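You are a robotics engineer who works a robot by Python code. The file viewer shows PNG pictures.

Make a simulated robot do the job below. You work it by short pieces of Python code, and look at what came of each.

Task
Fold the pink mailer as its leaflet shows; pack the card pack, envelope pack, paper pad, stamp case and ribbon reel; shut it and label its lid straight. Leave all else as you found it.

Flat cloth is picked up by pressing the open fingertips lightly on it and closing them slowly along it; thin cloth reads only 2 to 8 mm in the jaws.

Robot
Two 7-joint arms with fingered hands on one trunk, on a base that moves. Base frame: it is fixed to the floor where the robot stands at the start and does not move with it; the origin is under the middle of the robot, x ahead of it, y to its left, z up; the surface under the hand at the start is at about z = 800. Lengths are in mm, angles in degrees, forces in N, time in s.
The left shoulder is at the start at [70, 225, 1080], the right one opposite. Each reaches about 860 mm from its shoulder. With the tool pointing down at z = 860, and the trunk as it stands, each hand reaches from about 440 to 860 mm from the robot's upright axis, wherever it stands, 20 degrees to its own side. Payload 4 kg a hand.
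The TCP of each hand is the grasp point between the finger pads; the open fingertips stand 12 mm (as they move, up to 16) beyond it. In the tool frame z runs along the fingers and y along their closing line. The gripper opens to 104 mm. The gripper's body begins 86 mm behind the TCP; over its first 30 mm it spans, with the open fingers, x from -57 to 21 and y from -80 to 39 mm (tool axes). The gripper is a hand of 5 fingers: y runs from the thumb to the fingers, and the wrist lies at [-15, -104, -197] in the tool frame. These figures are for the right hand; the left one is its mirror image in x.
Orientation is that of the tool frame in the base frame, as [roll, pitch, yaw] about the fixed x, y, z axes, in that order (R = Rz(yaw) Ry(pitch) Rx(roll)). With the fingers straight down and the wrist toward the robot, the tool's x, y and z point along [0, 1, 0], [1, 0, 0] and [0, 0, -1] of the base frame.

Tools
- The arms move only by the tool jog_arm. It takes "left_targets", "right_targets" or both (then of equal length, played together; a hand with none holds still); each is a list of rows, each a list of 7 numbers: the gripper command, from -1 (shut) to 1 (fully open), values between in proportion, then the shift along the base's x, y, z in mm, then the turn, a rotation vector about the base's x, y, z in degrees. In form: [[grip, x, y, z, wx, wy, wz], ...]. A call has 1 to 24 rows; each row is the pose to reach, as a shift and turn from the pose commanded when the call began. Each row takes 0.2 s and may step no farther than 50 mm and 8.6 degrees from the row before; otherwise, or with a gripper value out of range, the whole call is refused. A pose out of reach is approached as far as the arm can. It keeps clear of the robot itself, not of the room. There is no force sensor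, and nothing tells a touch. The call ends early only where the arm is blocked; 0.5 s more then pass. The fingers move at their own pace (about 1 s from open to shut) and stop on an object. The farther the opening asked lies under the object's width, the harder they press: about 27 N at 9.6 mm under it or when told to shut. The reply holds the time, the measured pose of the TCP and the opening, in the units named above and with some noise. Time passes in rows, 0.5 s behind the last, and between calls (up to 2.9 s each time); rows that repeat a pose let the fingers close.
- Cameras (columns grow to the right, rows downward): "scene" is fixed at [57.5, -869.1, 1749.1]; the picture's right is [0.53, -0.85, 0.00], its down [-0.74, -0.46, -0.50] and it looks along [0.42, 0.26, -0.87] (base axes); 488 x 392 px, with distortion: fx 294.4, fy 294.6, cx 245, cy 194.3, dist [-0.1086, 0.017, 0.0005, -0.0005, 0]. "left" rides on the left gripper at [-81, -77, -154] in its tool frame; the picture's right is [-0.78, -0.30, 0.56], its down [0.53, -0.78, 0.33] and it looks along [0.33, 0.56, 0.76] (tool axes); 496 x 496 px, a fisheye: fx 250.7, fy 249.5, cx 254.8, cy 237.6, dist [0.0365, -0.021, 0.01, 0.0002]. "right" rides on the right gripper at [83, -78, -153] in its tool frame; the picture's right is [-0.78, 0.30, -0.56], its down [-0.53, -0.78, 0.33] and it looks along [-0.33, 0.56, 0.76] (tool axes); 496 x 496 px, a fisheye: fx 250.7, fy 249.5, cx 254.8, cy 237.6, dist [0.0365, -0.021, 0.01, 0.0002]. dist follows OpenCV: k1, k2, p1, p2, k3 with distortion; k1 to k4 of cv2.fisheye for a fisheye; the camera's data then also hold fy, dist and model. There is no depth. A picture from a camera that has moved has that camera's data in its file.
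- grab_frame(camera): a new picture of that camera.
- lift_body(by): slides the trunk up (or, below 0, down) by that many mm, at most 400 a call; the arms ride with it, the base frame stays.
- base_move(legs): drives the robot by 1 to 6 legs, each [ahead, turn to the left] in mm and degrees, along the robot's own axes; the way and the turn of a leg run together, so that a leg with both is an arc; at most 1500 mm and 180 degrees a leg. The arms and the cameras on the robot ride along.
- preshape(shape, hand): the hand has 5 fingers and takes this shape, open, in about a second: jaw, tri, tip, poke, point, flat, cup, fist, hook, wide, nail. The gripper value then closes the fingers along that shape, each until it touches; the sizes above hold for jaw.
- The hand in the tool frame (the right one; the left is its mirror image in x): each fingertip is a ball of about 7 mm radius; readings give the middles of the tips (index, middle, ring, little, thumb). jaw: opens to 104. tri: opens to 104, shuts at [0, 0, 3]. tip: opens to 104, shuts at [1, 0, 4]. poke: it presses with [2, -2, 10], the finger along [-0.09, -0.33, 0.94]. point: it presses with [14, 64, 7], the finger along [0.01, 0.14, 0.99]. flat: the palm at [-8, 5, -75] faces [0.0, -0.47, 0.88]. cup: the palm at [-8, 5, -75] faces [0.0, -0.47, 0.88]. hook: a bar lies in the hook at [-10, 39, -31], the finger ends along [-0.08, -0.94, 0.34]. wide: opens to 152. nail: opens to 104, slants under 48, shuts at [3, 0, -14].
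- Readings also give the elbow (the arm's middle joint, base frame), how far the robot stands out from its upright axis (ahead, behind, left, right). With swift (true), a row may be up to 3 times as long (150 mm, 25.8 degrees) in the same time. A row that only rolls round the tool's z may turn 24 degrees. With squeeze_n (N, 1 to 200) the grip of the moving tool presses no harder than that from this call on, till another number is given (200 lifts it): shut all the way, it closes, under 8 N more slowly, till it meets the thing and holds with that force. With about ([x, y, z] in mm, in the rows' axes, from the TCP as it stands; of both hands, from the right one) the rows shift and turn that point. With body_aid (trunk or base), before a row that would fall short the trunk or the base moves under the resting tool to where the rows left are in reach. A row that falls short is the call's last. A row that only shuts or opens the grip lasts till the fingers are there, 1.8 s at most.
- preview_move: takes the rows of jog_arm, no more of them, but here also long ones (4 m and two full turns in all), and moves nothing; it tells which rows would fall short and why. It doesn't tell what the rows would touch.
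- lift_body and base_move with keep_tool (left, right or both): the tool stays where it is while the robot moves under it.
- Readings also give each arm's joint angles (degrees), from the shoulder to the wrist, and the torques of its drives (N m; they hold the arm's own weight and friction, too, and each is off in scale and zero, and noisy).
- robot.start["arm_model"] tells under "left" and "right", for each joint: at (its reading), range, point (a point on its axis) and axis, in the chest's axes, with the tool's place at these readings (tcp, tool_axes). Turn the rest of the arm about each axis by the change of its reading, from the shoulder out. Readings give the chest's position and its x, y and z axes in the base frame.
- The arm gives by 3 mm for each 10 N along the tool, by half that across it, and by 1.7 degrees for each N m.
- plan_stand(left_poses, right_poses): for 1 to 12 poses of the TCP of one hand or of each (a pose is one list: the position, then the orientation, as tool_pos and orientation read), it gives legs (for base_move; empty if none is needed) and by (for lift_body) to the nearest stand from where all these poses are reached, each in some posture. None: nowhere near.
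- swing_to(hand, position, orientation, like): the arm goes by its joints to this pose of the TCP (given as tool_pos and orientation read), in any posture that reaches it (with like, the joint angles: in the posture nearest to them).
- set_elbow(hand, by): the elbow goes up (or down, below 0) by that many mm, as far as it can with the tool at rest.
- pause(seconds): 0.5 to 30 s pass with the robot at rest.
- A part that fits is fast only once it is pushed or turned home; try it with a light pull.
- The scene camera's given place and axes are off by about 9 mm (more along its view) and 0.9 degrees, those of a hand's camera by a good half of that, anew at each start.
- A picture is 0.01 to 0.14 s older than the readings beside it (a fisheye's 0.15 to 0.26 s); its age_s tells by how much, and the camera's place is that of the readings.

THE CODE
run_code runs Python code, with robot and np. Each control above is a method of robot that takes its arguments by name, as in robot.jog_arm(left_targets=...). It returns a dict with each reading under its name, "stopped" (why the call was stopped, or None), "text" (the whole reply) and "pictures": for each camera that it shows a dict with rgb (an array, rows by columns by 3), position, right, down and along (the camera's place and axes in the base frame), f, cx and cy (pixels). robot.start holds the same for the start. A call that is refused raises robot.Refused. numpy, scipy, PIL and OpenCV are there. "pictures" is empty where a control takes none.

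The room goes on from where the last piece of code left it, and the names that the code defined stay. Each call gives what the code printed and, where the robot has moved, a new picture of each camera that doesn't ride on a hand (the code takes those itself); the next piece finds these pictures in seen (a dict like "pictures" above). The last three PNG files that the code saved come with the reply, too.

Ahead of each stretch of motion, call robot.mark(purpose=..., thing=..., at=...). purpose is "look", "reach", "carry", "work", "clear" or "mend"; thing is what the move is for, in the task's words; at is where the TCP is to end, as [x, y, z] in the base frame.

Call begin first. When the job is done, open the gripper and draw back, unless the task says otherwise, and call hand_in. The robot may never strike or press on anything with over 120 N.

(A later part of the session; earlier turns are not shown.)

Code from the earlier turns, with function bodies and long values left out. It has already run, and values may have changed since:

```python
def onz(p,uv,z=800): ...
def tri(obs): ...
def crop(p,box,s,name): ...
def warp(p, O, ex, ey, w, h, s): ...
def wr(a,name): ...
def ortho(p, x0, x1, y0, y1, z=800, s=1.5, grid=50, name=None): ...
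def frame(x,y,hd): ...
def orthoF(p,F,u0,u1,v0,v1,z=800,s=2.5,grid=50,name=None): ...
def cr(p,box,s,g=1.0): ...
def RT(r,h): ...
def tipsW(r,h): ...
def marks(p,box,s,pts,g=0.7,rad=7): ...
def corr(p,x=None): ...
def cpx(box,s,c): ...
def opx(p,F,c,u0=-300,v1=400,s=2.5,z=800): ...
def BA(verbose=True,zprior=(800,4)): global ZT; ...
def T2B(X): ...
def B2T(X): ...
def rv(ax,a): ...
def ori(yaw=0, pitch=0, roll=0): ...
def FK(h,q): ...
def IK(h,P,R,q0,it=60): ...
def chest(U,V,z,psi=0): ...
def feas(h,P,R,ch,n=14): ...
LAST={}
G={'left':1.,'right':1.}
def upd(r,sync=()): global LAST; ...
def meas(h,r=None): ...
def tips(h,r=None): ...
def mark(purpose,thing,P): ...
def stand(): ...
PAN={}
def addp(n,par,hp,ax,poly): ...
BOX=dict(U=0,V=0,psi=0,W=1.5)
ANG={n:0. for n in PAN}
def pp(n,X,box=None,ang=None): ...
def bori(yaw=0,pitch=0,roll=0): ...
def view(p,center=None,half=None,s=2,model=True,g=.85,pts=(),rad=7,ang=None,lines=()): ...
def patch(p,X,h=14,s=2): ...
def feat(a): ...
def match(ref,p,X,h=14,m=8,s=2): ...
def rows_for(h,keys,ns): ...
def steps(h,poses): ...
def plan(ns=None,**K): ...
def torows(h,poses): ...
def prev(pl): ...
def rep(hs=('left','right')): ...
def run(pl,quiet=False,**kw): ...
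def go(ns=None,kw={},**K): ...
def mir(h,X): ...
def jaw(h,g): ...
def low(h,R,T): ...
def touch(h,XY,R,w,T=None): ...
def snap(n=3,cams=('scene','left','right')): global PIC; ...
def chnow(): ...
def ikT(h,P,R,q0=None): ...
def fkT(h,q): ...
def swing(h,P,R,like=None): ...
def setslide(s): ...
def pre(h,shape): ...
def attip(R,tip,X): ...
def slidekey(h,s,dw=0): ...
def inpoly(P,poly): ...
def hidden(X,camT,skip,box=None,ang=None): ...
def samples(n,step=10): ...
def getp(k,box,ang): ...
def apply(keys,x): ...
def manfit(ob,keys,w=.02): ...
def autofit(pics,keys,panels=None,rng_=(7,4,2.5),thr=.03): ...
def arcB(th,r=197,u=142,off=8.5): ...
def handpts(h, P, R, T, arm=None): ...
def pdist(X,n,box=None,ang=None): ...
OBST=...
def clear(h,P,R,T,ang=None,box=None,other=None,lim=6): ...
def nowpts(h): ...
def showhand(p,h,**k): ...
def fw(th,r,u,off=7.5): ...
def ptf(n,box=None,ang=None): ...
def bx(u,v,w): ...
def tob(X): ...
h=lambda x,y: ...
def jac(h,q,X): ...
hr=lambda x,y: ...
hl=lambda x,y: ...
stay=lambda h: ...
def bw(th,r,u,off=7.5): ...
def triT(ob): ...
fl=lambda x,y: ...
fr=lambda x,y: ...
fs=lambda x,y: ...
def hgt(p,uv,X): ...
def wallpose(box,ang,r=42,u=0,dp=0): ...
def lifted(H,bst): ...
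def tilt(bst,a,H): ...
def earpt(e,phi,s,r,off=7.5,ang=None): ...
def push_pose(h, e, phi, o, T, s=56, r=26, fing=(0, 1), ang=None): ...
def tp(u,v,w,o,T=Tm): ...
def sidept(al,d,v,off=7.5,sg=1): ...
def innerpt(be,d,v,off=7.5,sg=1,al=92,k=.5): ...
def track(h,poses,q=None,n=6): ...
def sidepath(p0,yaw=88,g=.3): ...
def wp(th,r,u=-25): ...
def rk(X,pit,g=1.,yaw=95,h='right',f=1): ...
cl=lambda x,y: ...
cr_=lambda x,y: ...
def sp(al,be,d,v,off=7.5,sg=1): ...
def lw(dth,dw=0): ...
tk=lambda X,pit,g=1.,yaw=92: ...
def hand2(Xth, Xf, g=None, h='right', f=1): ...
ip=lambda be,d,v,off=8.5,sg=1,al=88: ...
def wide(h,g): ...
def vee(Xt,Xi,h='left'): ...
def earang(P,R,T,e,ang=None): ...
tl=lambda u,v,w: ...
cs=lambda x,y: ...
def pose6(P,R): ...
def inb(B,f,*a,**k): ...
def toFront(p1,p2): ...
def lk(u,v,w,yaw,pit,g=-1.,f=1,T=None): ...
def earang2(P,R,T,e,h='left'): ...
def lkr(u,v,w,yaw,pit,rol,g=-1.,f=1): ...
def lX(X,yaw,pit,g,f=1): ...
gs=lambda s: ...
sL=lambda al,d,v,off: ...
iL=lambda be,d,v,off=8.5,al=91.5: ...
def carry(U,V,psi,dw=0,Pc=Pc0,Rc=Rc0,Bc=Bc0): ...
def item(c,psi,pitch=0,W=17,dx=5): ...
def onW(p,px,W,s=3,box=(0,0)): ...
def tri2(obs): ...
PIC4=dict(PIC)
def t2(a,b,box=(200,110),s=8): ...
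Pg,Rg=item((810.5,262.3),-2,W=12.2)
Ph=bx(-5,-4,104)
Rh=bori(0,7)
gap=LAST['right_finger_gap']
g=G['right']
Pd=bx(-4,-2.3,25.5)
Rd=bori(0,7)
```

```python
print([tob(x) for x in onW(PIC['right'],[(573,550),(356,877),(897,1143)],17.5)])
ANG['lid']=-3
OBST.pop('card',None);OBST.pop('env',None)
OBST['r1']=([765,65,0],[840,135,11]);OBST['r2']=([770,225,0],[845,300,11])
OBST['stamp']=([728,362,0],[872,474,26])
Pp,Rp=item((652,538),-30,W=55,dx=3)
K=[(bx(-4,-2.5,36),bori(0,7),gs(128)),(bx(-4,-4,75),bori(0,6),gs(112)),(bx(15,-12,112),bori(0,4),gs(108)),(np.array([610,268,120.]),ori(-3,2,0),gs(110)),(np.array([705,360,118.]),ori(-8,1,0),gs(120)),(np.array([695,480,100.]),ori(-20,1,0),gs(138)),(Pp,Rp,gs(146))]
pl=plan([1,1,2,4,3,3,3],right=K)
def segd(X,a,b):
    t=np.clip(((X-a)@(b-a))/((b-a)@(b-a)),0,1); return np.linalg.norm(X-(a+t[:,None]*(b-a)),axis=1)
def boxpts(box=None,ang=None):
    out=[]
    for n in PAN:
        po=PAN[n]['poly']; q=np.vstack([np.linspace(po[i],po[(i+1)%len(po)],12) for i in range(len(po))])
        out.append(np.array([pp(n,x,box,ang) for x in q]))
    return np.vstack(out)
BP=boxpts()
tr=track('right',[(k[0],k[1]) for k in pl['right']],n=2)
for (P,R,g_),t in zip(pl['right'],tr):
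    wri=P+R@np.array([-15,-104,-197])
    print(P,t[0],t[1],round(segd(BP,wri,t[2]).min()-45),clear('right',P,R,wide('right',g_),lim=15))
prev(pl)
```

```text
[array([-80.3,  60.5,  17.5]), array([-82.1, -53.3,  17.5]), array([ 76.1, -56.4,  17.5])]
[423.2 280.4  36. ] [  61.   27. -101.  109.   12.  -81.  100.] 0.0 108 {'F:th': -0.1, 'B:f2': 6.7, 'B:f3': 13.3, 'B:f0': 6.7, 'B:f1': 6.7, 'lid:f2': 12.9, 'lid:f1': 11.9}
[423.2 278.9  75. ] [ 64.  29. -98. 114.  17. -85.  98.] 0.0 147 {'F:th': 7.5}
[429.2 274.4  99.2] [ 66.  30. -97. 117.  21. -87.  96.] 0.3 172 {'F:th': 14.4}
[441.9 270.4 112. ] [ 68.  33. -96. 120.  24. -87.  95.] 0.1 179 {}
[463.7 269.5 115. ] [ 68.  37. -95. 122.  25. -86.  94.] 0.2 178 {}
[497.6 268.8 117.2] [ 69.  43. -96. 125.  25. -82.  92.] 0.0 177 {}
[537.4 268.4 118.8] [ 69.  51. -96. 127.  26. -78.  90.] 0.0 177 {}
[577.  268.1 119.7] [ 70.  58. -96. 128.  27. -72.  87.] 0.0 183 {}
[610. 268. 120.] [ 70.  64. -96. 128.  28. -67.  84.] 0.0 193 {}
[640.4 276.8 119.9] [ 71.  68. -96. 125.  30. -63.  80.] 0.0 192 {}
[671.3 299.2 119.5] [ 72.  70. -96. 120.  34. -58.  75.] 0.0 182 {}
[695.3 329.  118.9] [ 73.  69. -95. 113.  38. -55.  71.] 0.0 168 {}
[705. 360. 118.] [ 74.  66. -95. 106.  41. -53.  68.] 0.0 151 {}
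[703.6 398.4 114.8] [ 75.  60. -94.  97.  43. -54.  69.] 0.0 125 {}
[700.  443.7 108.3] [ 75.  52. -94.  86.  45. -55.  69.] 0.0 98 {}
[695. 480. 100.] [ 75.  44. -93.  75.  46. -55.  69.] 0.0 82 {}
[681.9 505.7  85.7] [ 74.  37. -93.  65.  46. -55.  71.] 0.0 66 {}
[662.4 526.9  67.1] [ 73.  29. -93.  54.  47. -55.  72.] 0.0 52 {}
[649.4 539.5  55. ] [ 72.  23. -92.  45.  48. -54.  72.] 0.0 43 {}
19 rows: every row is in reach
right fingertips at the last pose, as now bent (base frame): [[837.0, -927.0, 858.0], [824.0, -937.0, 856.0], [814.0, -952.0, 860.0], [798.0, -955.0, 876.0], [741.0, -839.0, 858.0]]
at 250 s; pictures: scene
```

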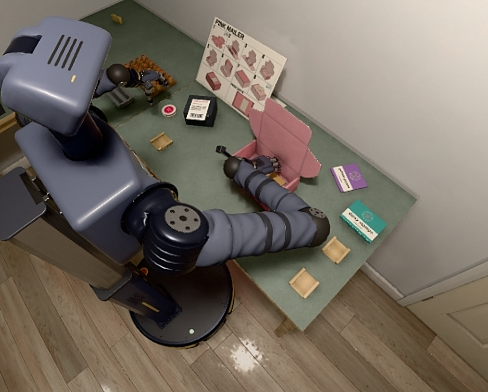

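```python
K[0]=(bx(-4,-2.0,38),bori(0,7),gs(120))
pl=plan([1,1,2,4,3,3,3],right=K)
mark('reach','paper pad',Pp)
run(pl)
print(LAST['right_fingertips'])
snap()
wr(view(PIC['right'],s=3,pts=list(tips('right')),model=False),'hands.png')
wr(view(PIC['scene'],center=bx(120,60,30),half=100,s=8,model=False),'a.png')
```

```text
left P [-73.2 196.6 151. ] err [ 0.4 -1.1 -0.7] [0.2 0.1 0.1] gap 85.6 q [-34.  57.  26. 129.  32. -63.  44.] tq [1.29, 9.47, 5.22, 5.45, -0.72, 0.83, -0.36] elb [-128. -228.  299.]
right P [646.6 541.7  56.4] err [-2.8  2.2  1.4] [0.1 0.  0.1] gap 132.8 q [ 72.  23. -92.  44.  48. -54.  71.] tq [18.88, 1.47, 3.61, 0.59, -0.73, 0.23, 0.03] elb [707. 170. 353.]
[[5.5, 72.1, -7.4], [-10.9, 73.0, -5.2], [-28.4, 73.9, -9.2], [-43.3, 69.2, -29.2], [0.4, -73.3, -7.0]]
right box (0, 0, 496, 496) s 3
scene box (195, 86, 395, 286) s 8
at 254 s; pictures: scene, hands.png, a.png
```

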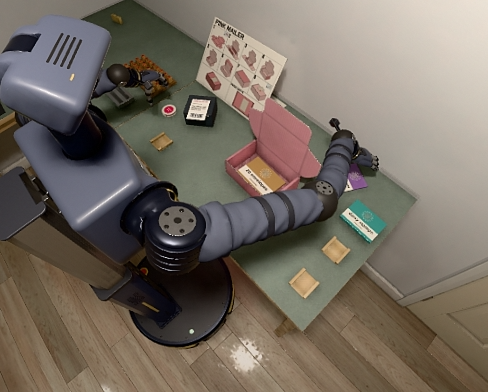

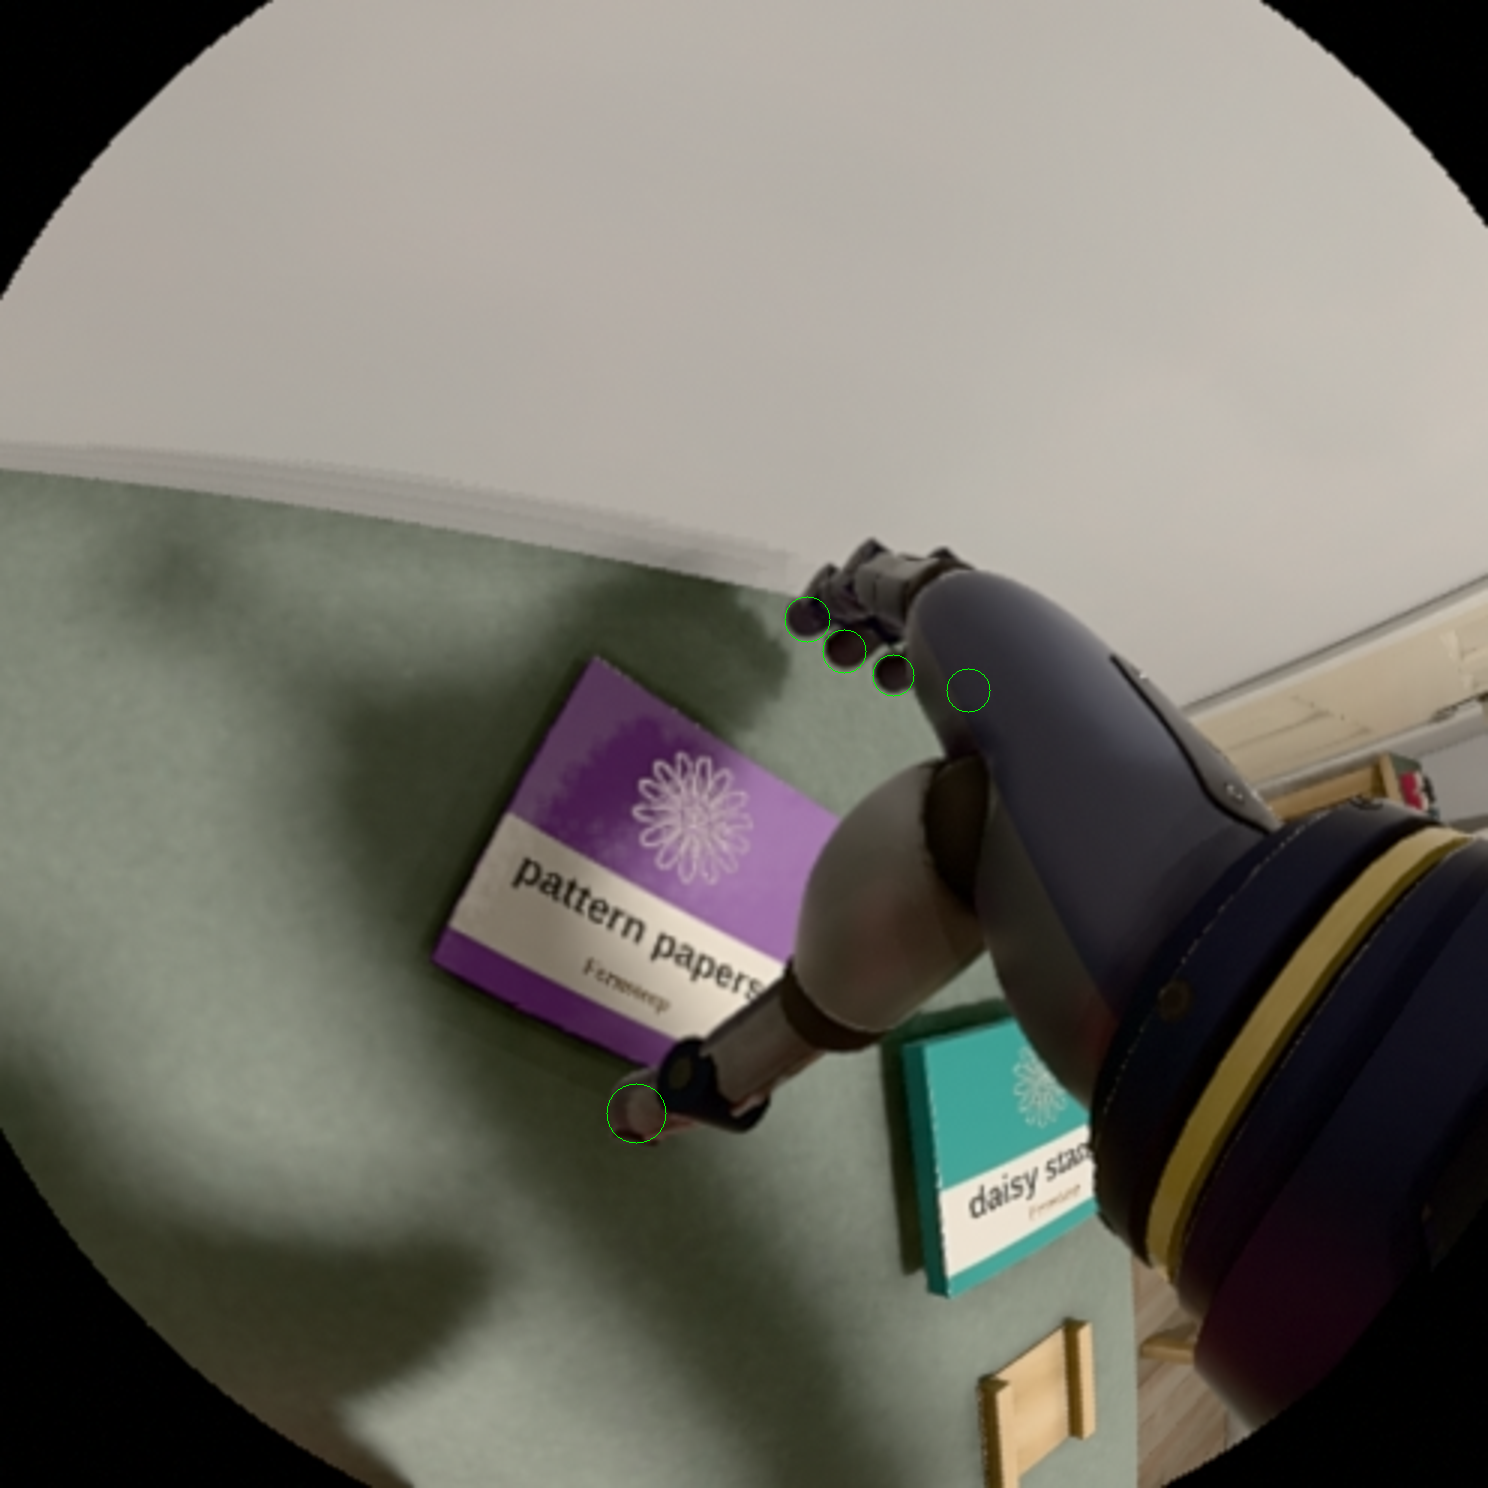

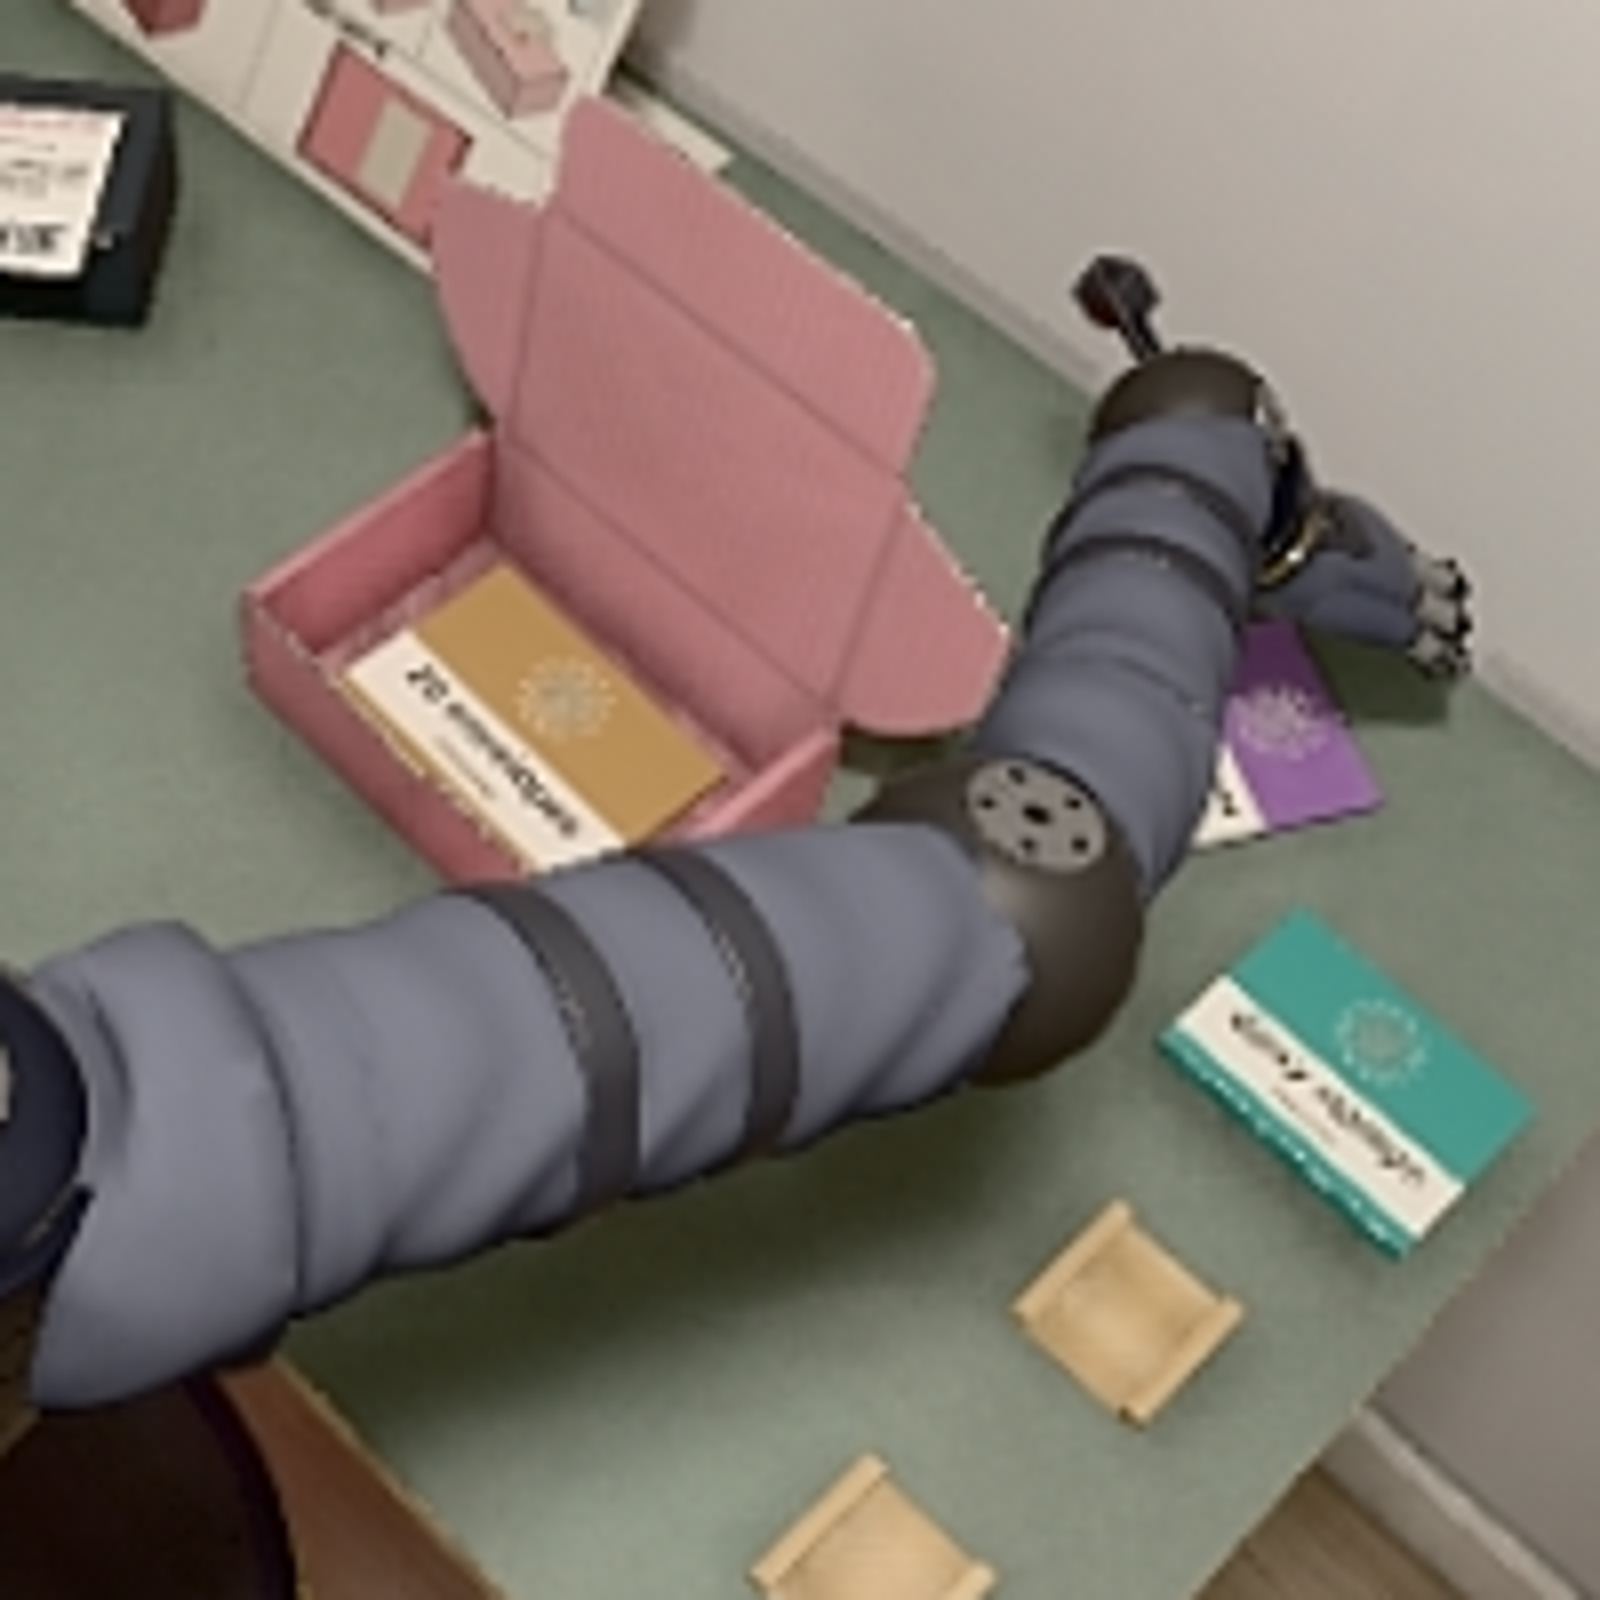

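```python
PIC5=dict(PIC); Rr=PIC['right']
a=view(Rr,center=np.array([610,550,3.]),half=70,s=11,model=False,g=0.6); wr(a,'a.png')
print(onW(Rr,[(597,655),(836,817),(434,960),(655,1063)],5))
print(triT([(PIC4['right'],cpx((148,30),14,(160,462))),(Rr,cpx((0,0),3,(435,959)))]))
print(triT([(PIC4['right'],cpx((148,30),14,(915,460))),(Rr,cpx((0,0),3,(597,655)))]))
print('stamp',triT([(PIC4['right'],cpx((0,0),3,(715,375))),(Rr,cpx((0,0),3,(918,1046)))]),triT([(PIC4['right'],cpx((0,0),3,(616,501))),(Rr,cpx((0,0),3,(947,1296)))]),triT([(PIC4['right'],cpx((0,0),3,(607,522))),(Rr,cpx((0,0),3,(929,1290)))]))
# thickness from the earlier side view
p4=PIC4['right']
top=onW(p4,[(610,1135),(1370,1043)],5,s=14,box=(148,30)); print(top)
for X,px in zip(top,[(606,1162),(1362,1075)]): print(hgt(p4,cpx((148,30),14,px),X))
```

```text
right box (106, 211, 246, 351) s 11
[[634.3 614.6   5. ]
 [727.6 560.    5. ]
 [578.8 516.7   5. ]
 [642.8 481.4   5. ]]
(array([578.3, 516.5,   6.2]), array([0.7, 0.7]))
(array([632.8, 613.2,   6.6]), array([0.9, 0.9]))
stamp (array([735.1, 471.6,  23.7]), array([0.7, 0.7])) (array([732.1, 373.3,  24. ]), array([0.9, 0.9])) (array([734.1, 372.2,  12.8]), array([0.9, 0.9]))
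[[672.3 461.8   5. ]
 [726.9 560.3   5. ]]
(np.float64(1.8), np.float64(0.7))
(np.float64(0.8), np.float64(1.0))
at 254 s; pictures: a.png
```

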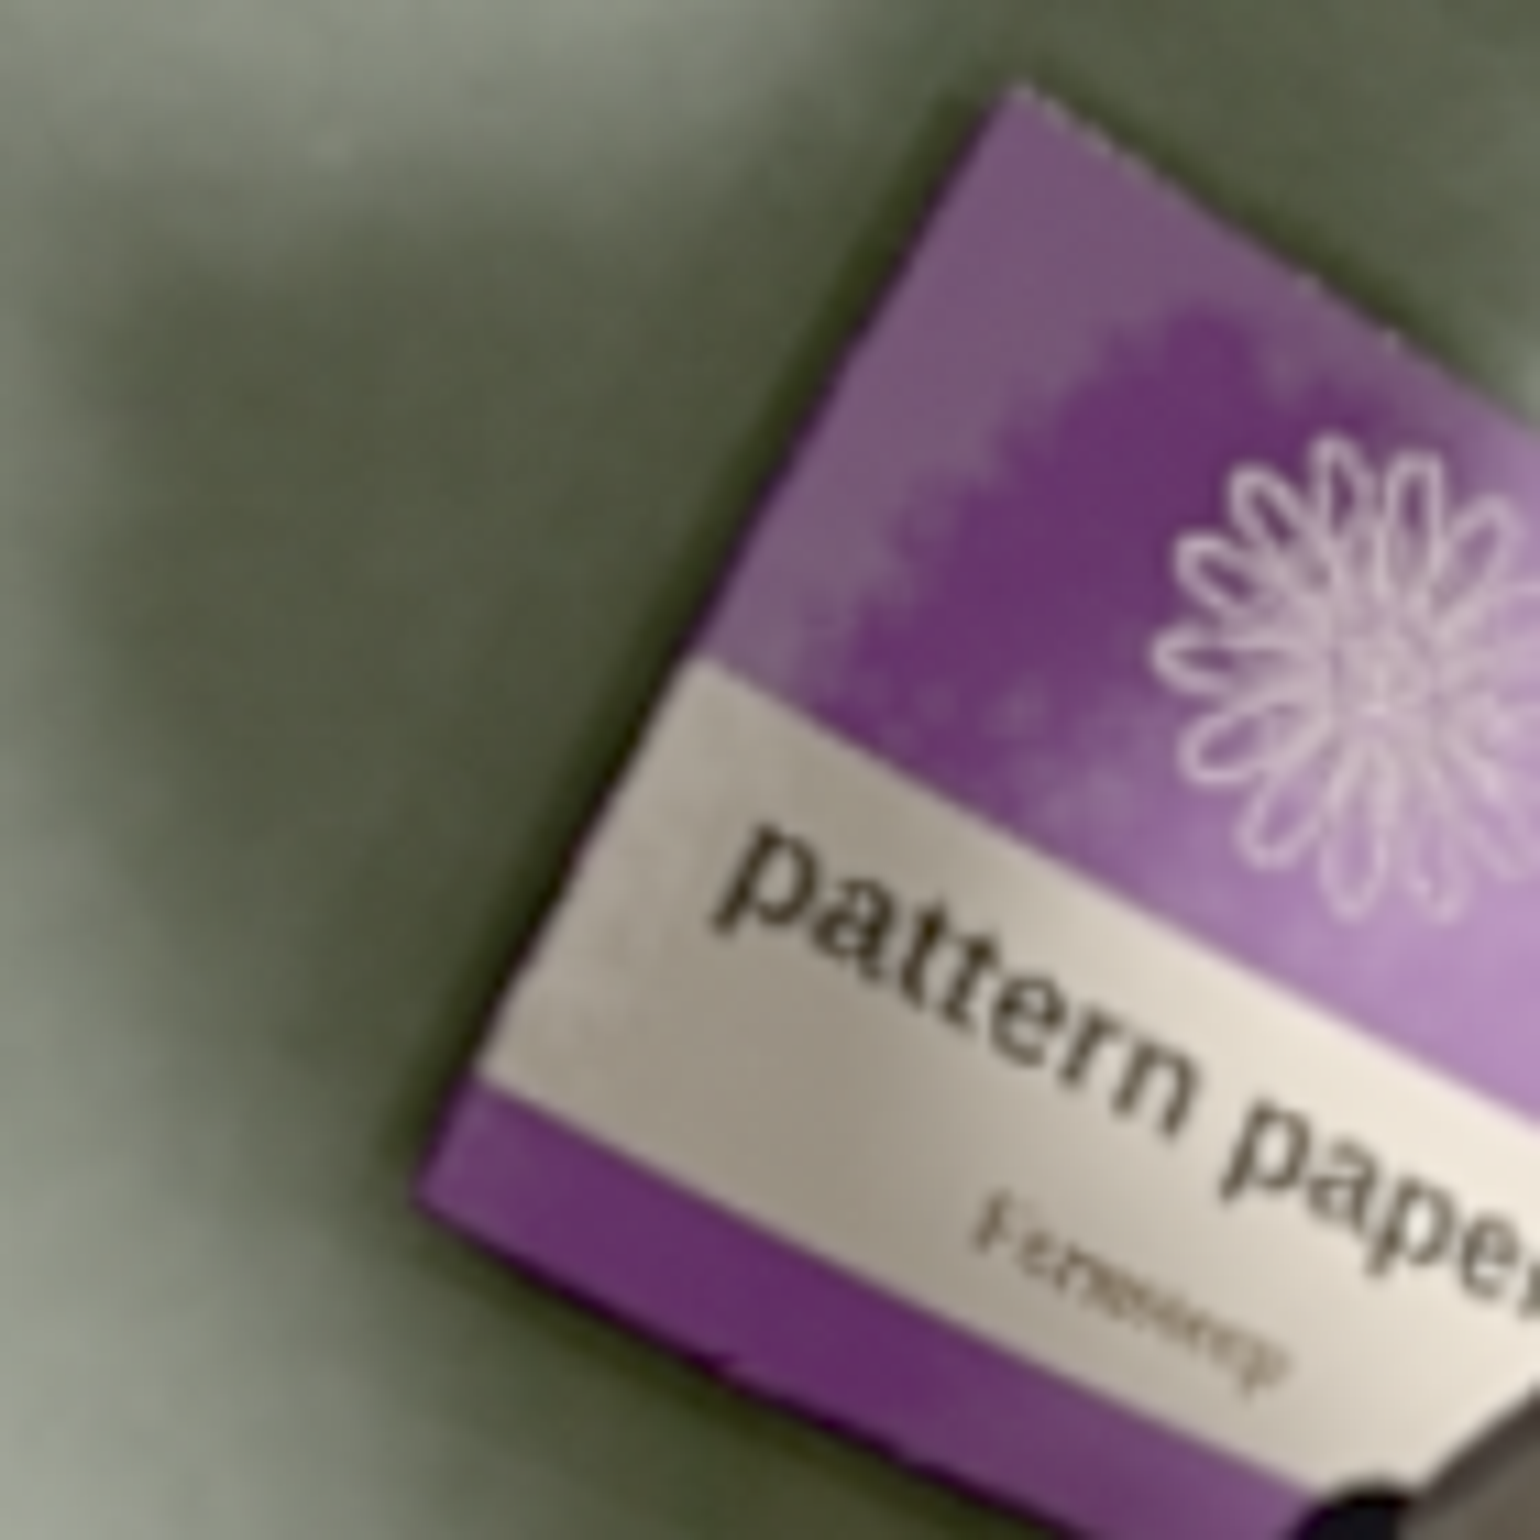

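```python
Pg,Rg=item((654.5,537.3),-29.7,pitch=0.5,W=5.3,dx=3)
mark('reach','paper pad',Pg)
pl=plan([1,2],right=[(Pg+[0,0,18],Rg,gs(144)),(Pg,Rg,gs(141))])
prev(pl)
run(pl)
print(tips('right'))
snap(cams=('right',))
wr(view(PIC['right'],s=3,pts=list(tips('right')),model=False,g=0.7),'hands.png')
```

```text
3 rows: every row is in reach
right fingertips at the last pose, as now bent (base frame): [[841.0, -933.0, 814.0], [829.0, -946.0, 812.0], [818.0, -959.0, 816.0], [804.0, -965.0, 836.0], [734.0, -835.0, 813.0]]
left P [-73.6 196.8 150.7] err [ 0.  -0.9 -1. ] [ 0.1  0.  -0. ] gap 85.6 q [-34.  57.  26. 129.  32. -63.  44.] tq [1.11, 8.89, 5.26, 5.29, -0.71, 0.83, -0.33] elb [-127. -230.  296.]
right P [650.9 538.    7.9] err [-1.  -0.8  2.6] [ 0.1 -0.  -0.3] gap 129.9 q [ 67.  18. -91.  35.  46. -47.  70.] tq [19.04, 1.92, 2.6, 0.45, -0.68, 0.1, 0.01] elb [682. 163. 327.]
[[679.5 599.4  13. ]
 [695.1 591.3  11.6]
 [710.8 587.2  15.2]
 [721.7 575.7  37.3]
 [621.6 486.8   7.1]]
right box (0, 0, 496, 496) s 3
at 255 s; pictures: scene, hands.png
```

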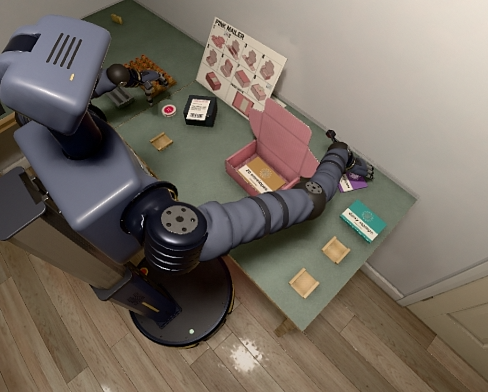

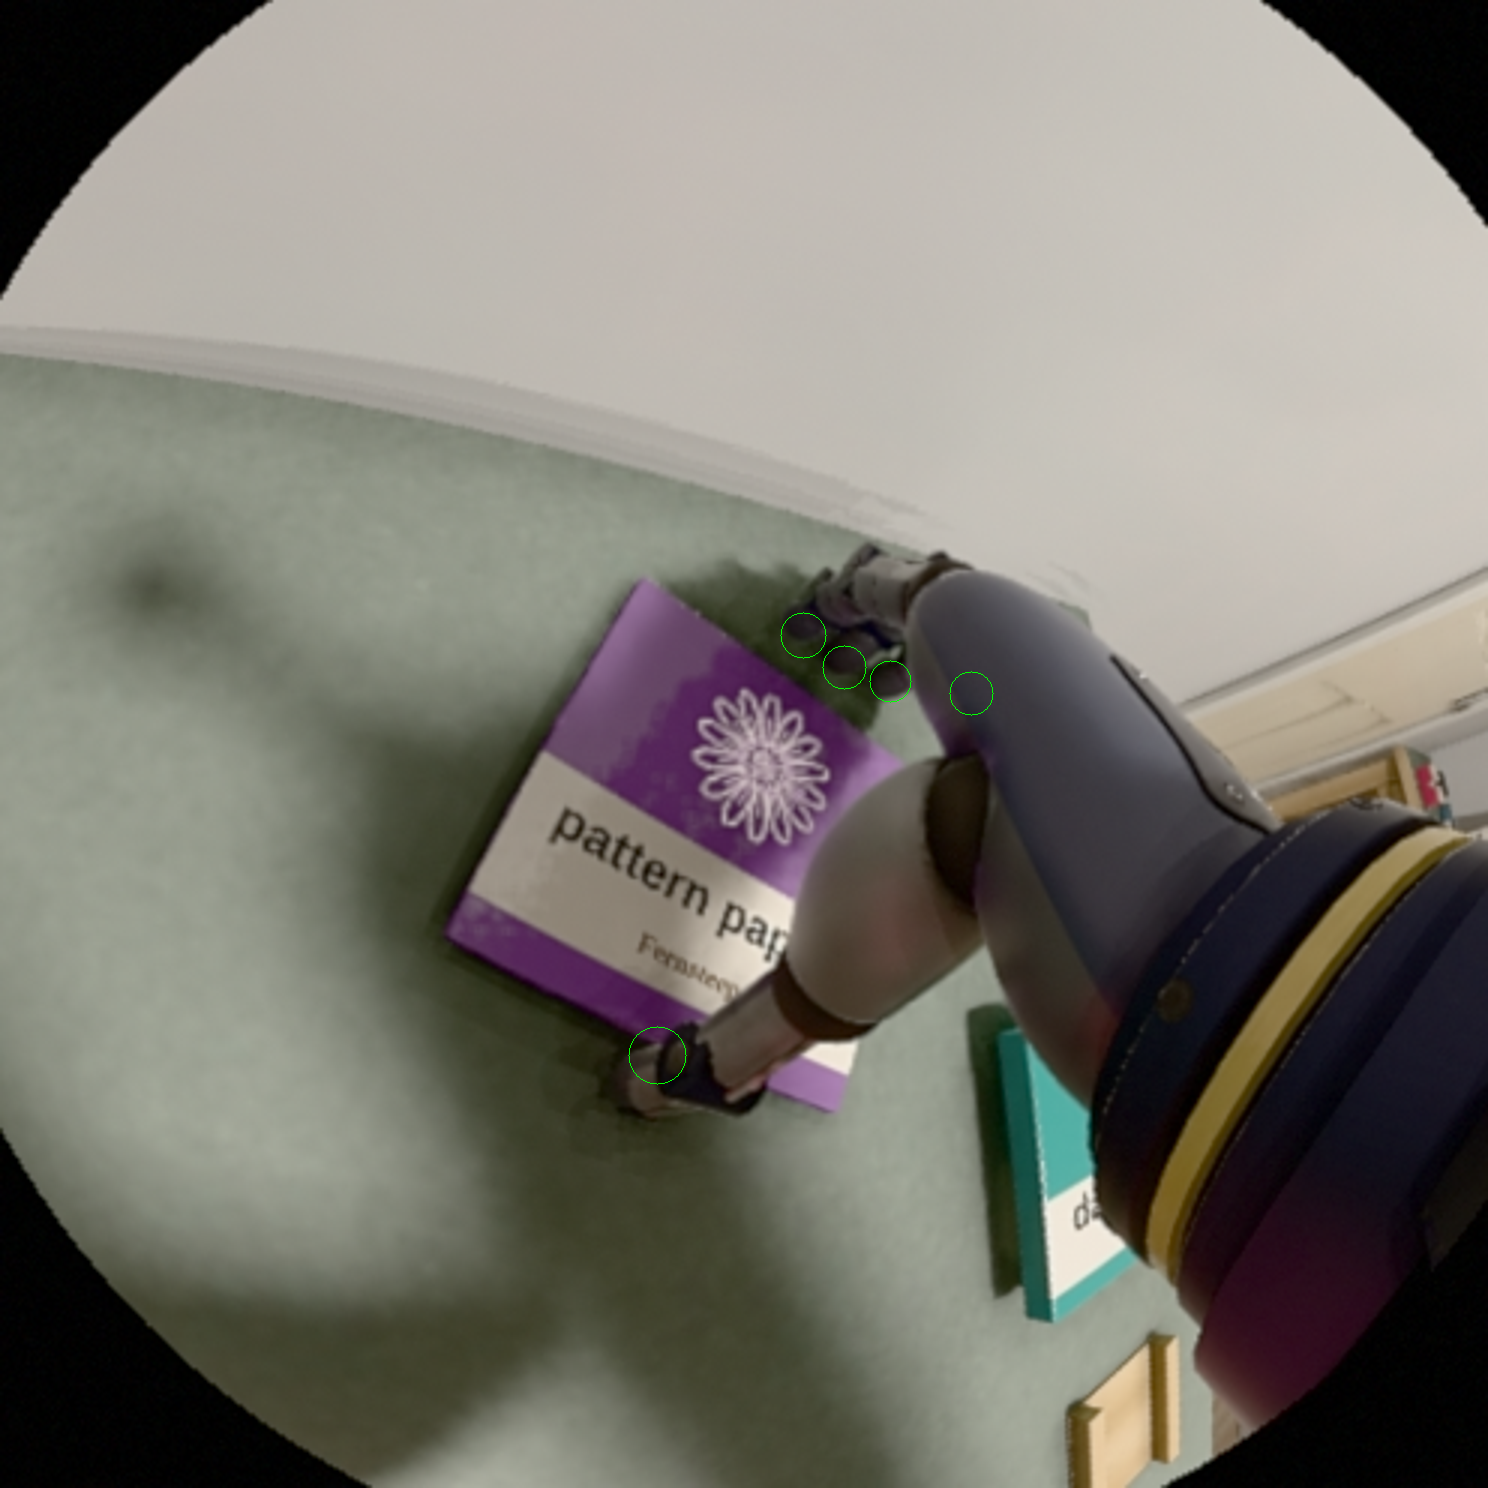

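```python
Pg2=Pg-[0,0,2.0]
go([1,1],kw={'squeeze_n':12},right=[(Pg2,Rg,gs(134)),(Pg2,Rg,gs(106))])
print(tips('right'),LAST['right_fingertips'])
snap(cams=('right',))
wr(view(PIC['right'],s=3,pts=list(tips('right')),model=False,g=0.7),'hands.png')
```

```text
left P [-74.  195.9 150.8] err [-0.3 -1.8 -0.9] [0.2 0.1 0.1] gap 85.6 q [-34.  57.  26. 129.  32. -63.  44.] tq [1.35, 8.96, 5.31, 5.37, -0.67, 0.79, -0.36] elb [-127. -230.  296.]
right P [650.3 540.7   8.8] err [-1.6  1.9  5.5] [ 0.6 -0.3 -0.1] gap 106.4 q [ 67.  18. -91.  34.  45. -46.  70.] tq [14.77, 0.37, 2.08, 0.53, 0.33, -0.3, -0.13] elb [678. 166. 328.]
[[675.8 597.8   9.3]
 [690.6 589.5   8.5]
 [704.4 581.8  12.3]
 [712.1 564.6  26. ]
 [618.9 487.    8.2]] [[6.2, 62.2, 0.8], [-10.7, 62.4, 1.6], [-26.5, 62.6, -2.2], [-41.7, 51.8, -16.1], [0.6, -62.2, -0.7]]
right box (0, 0, 496, 496) s 3
at 256 s; pictures: scene, hands.png
```

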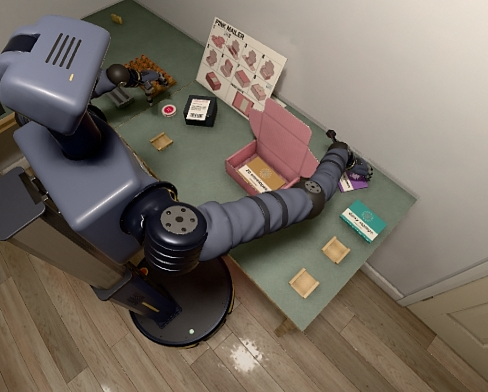

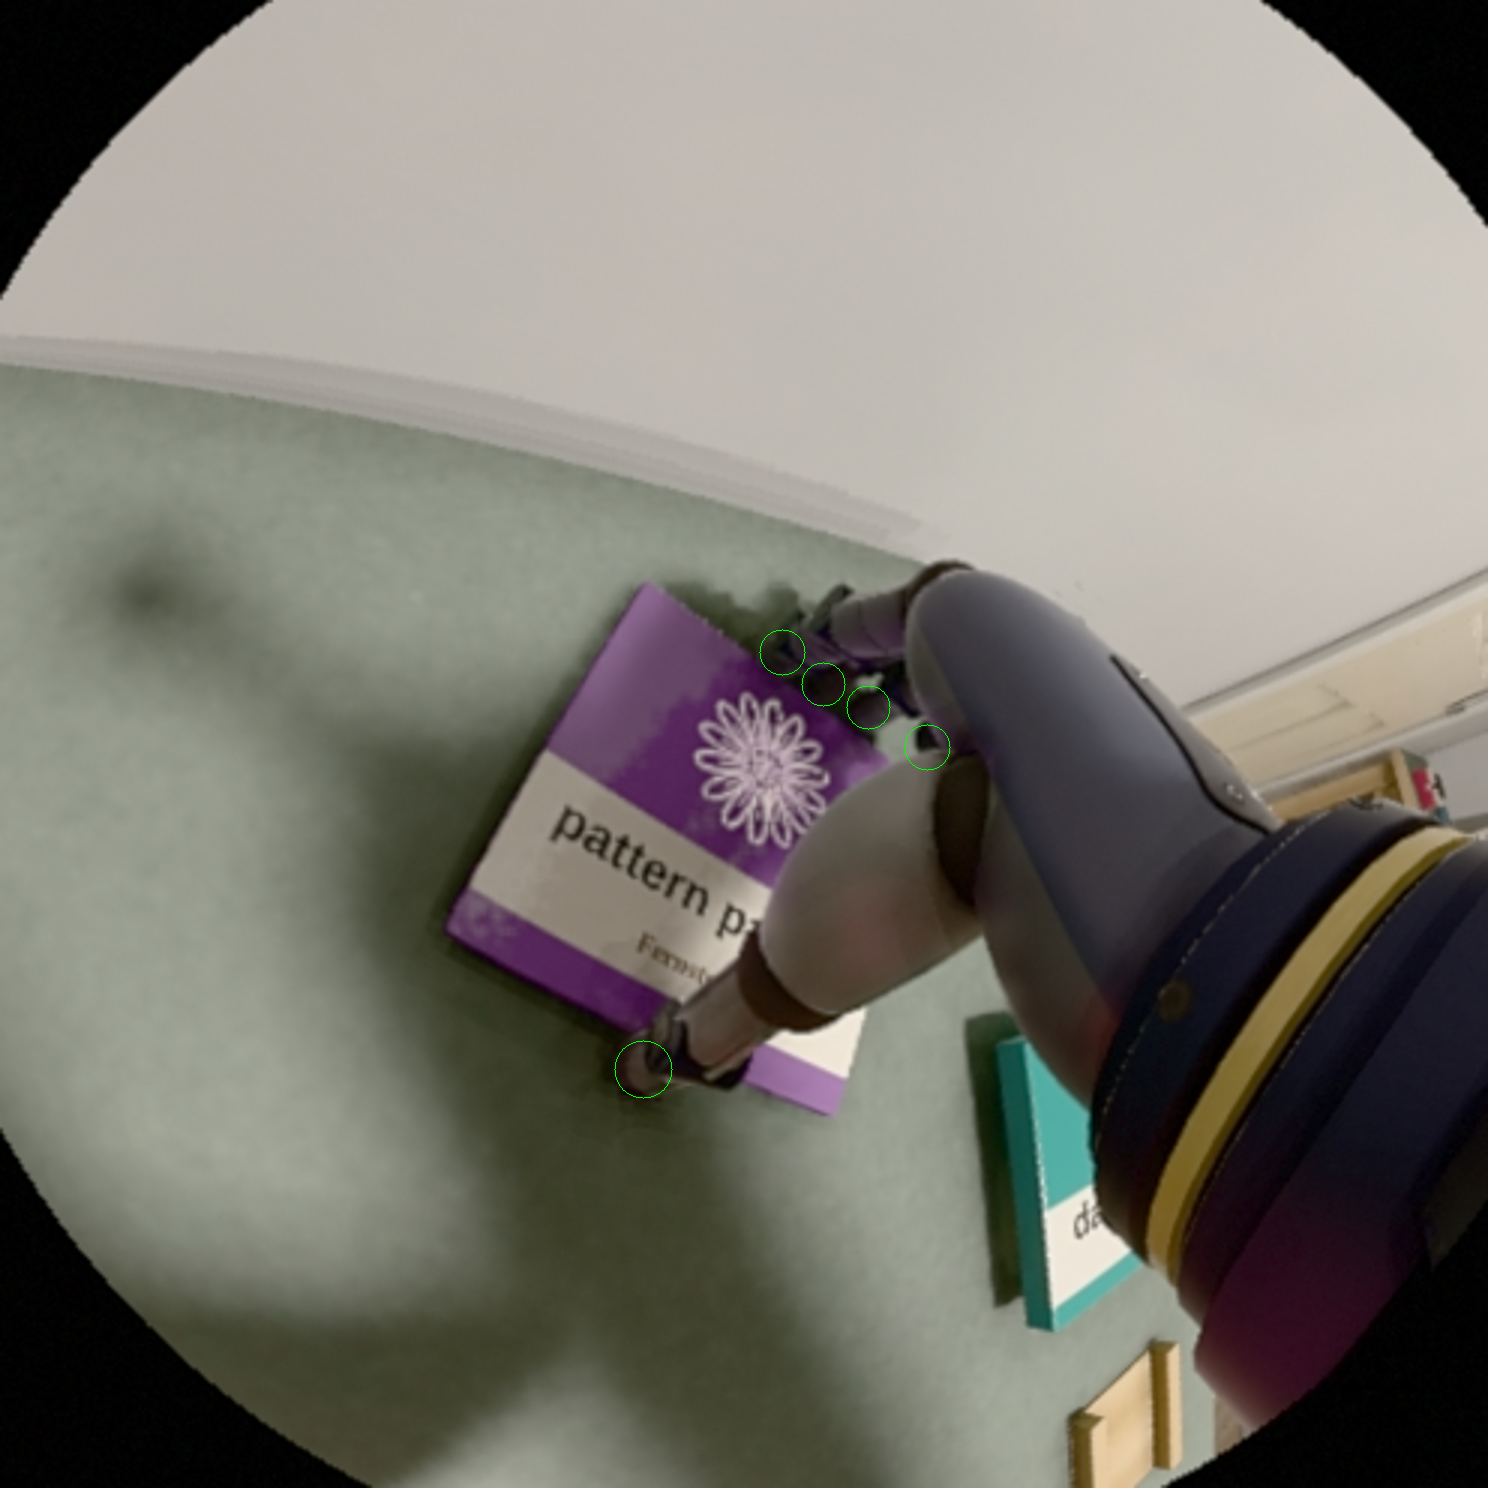

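```python
mark('carry','paper pad',bx(-3,0,32))
g=G['right']
go([1,1,1,1],right=[(Pg2+[0,0,5],Rg,g),(Pg2+[0,0,10],Rg,g),(Pg2+[0,0,17],Rg,g),(Pg2+[0,0,26],Rg,g)])
print(tips('right'),LAST['right_fingertips'])
snap(cams=('right','scene'))
wr(view(PIC['right'],s=3,pts=list(tips('right')),model=False,g=0.7),'hands.png')
```

```text
left P [-73.9 196.  150.9] err [-0.3 -1.7 -0.8] [0.2 0.1 0.1] gap 85.6 q [-34.  57.  26. 129.  32. -63.  44.] tq [1.43, 9.23, 5.2, 5.18, -0.74, 0.82, -0.39] elb [-127. -230.  296.]
right P [652.1 539.4  30.3] err [0.2 0.6 1. ] [-0.  -0.1 -0.2] gap 92.9 q [ 69.  21. -91.  40.  45. -50.  71.] tq [19.55, 1.77, 3.89, 0.26, -0.51, 0.18, -0.06] elb [697. 162. 337.]
[[673.5 588.1  26.6]
 [687.6 581.   27. ]
 [702.7 574.2  31.1]
 [716.2 564.5  48.4]
 [626.3 495.5  25.3]] [[5.7, 52.9, 4.2], [-10.1, 53.7, 3.8], [-26.5, 55.4, -0.3], [-43.1, 53.9, -17.6], [0.5, -51.0, 4.6]]
right box (0, 0, 496, 496) s 3
at 257 s; pictures: scene, hands.png
```

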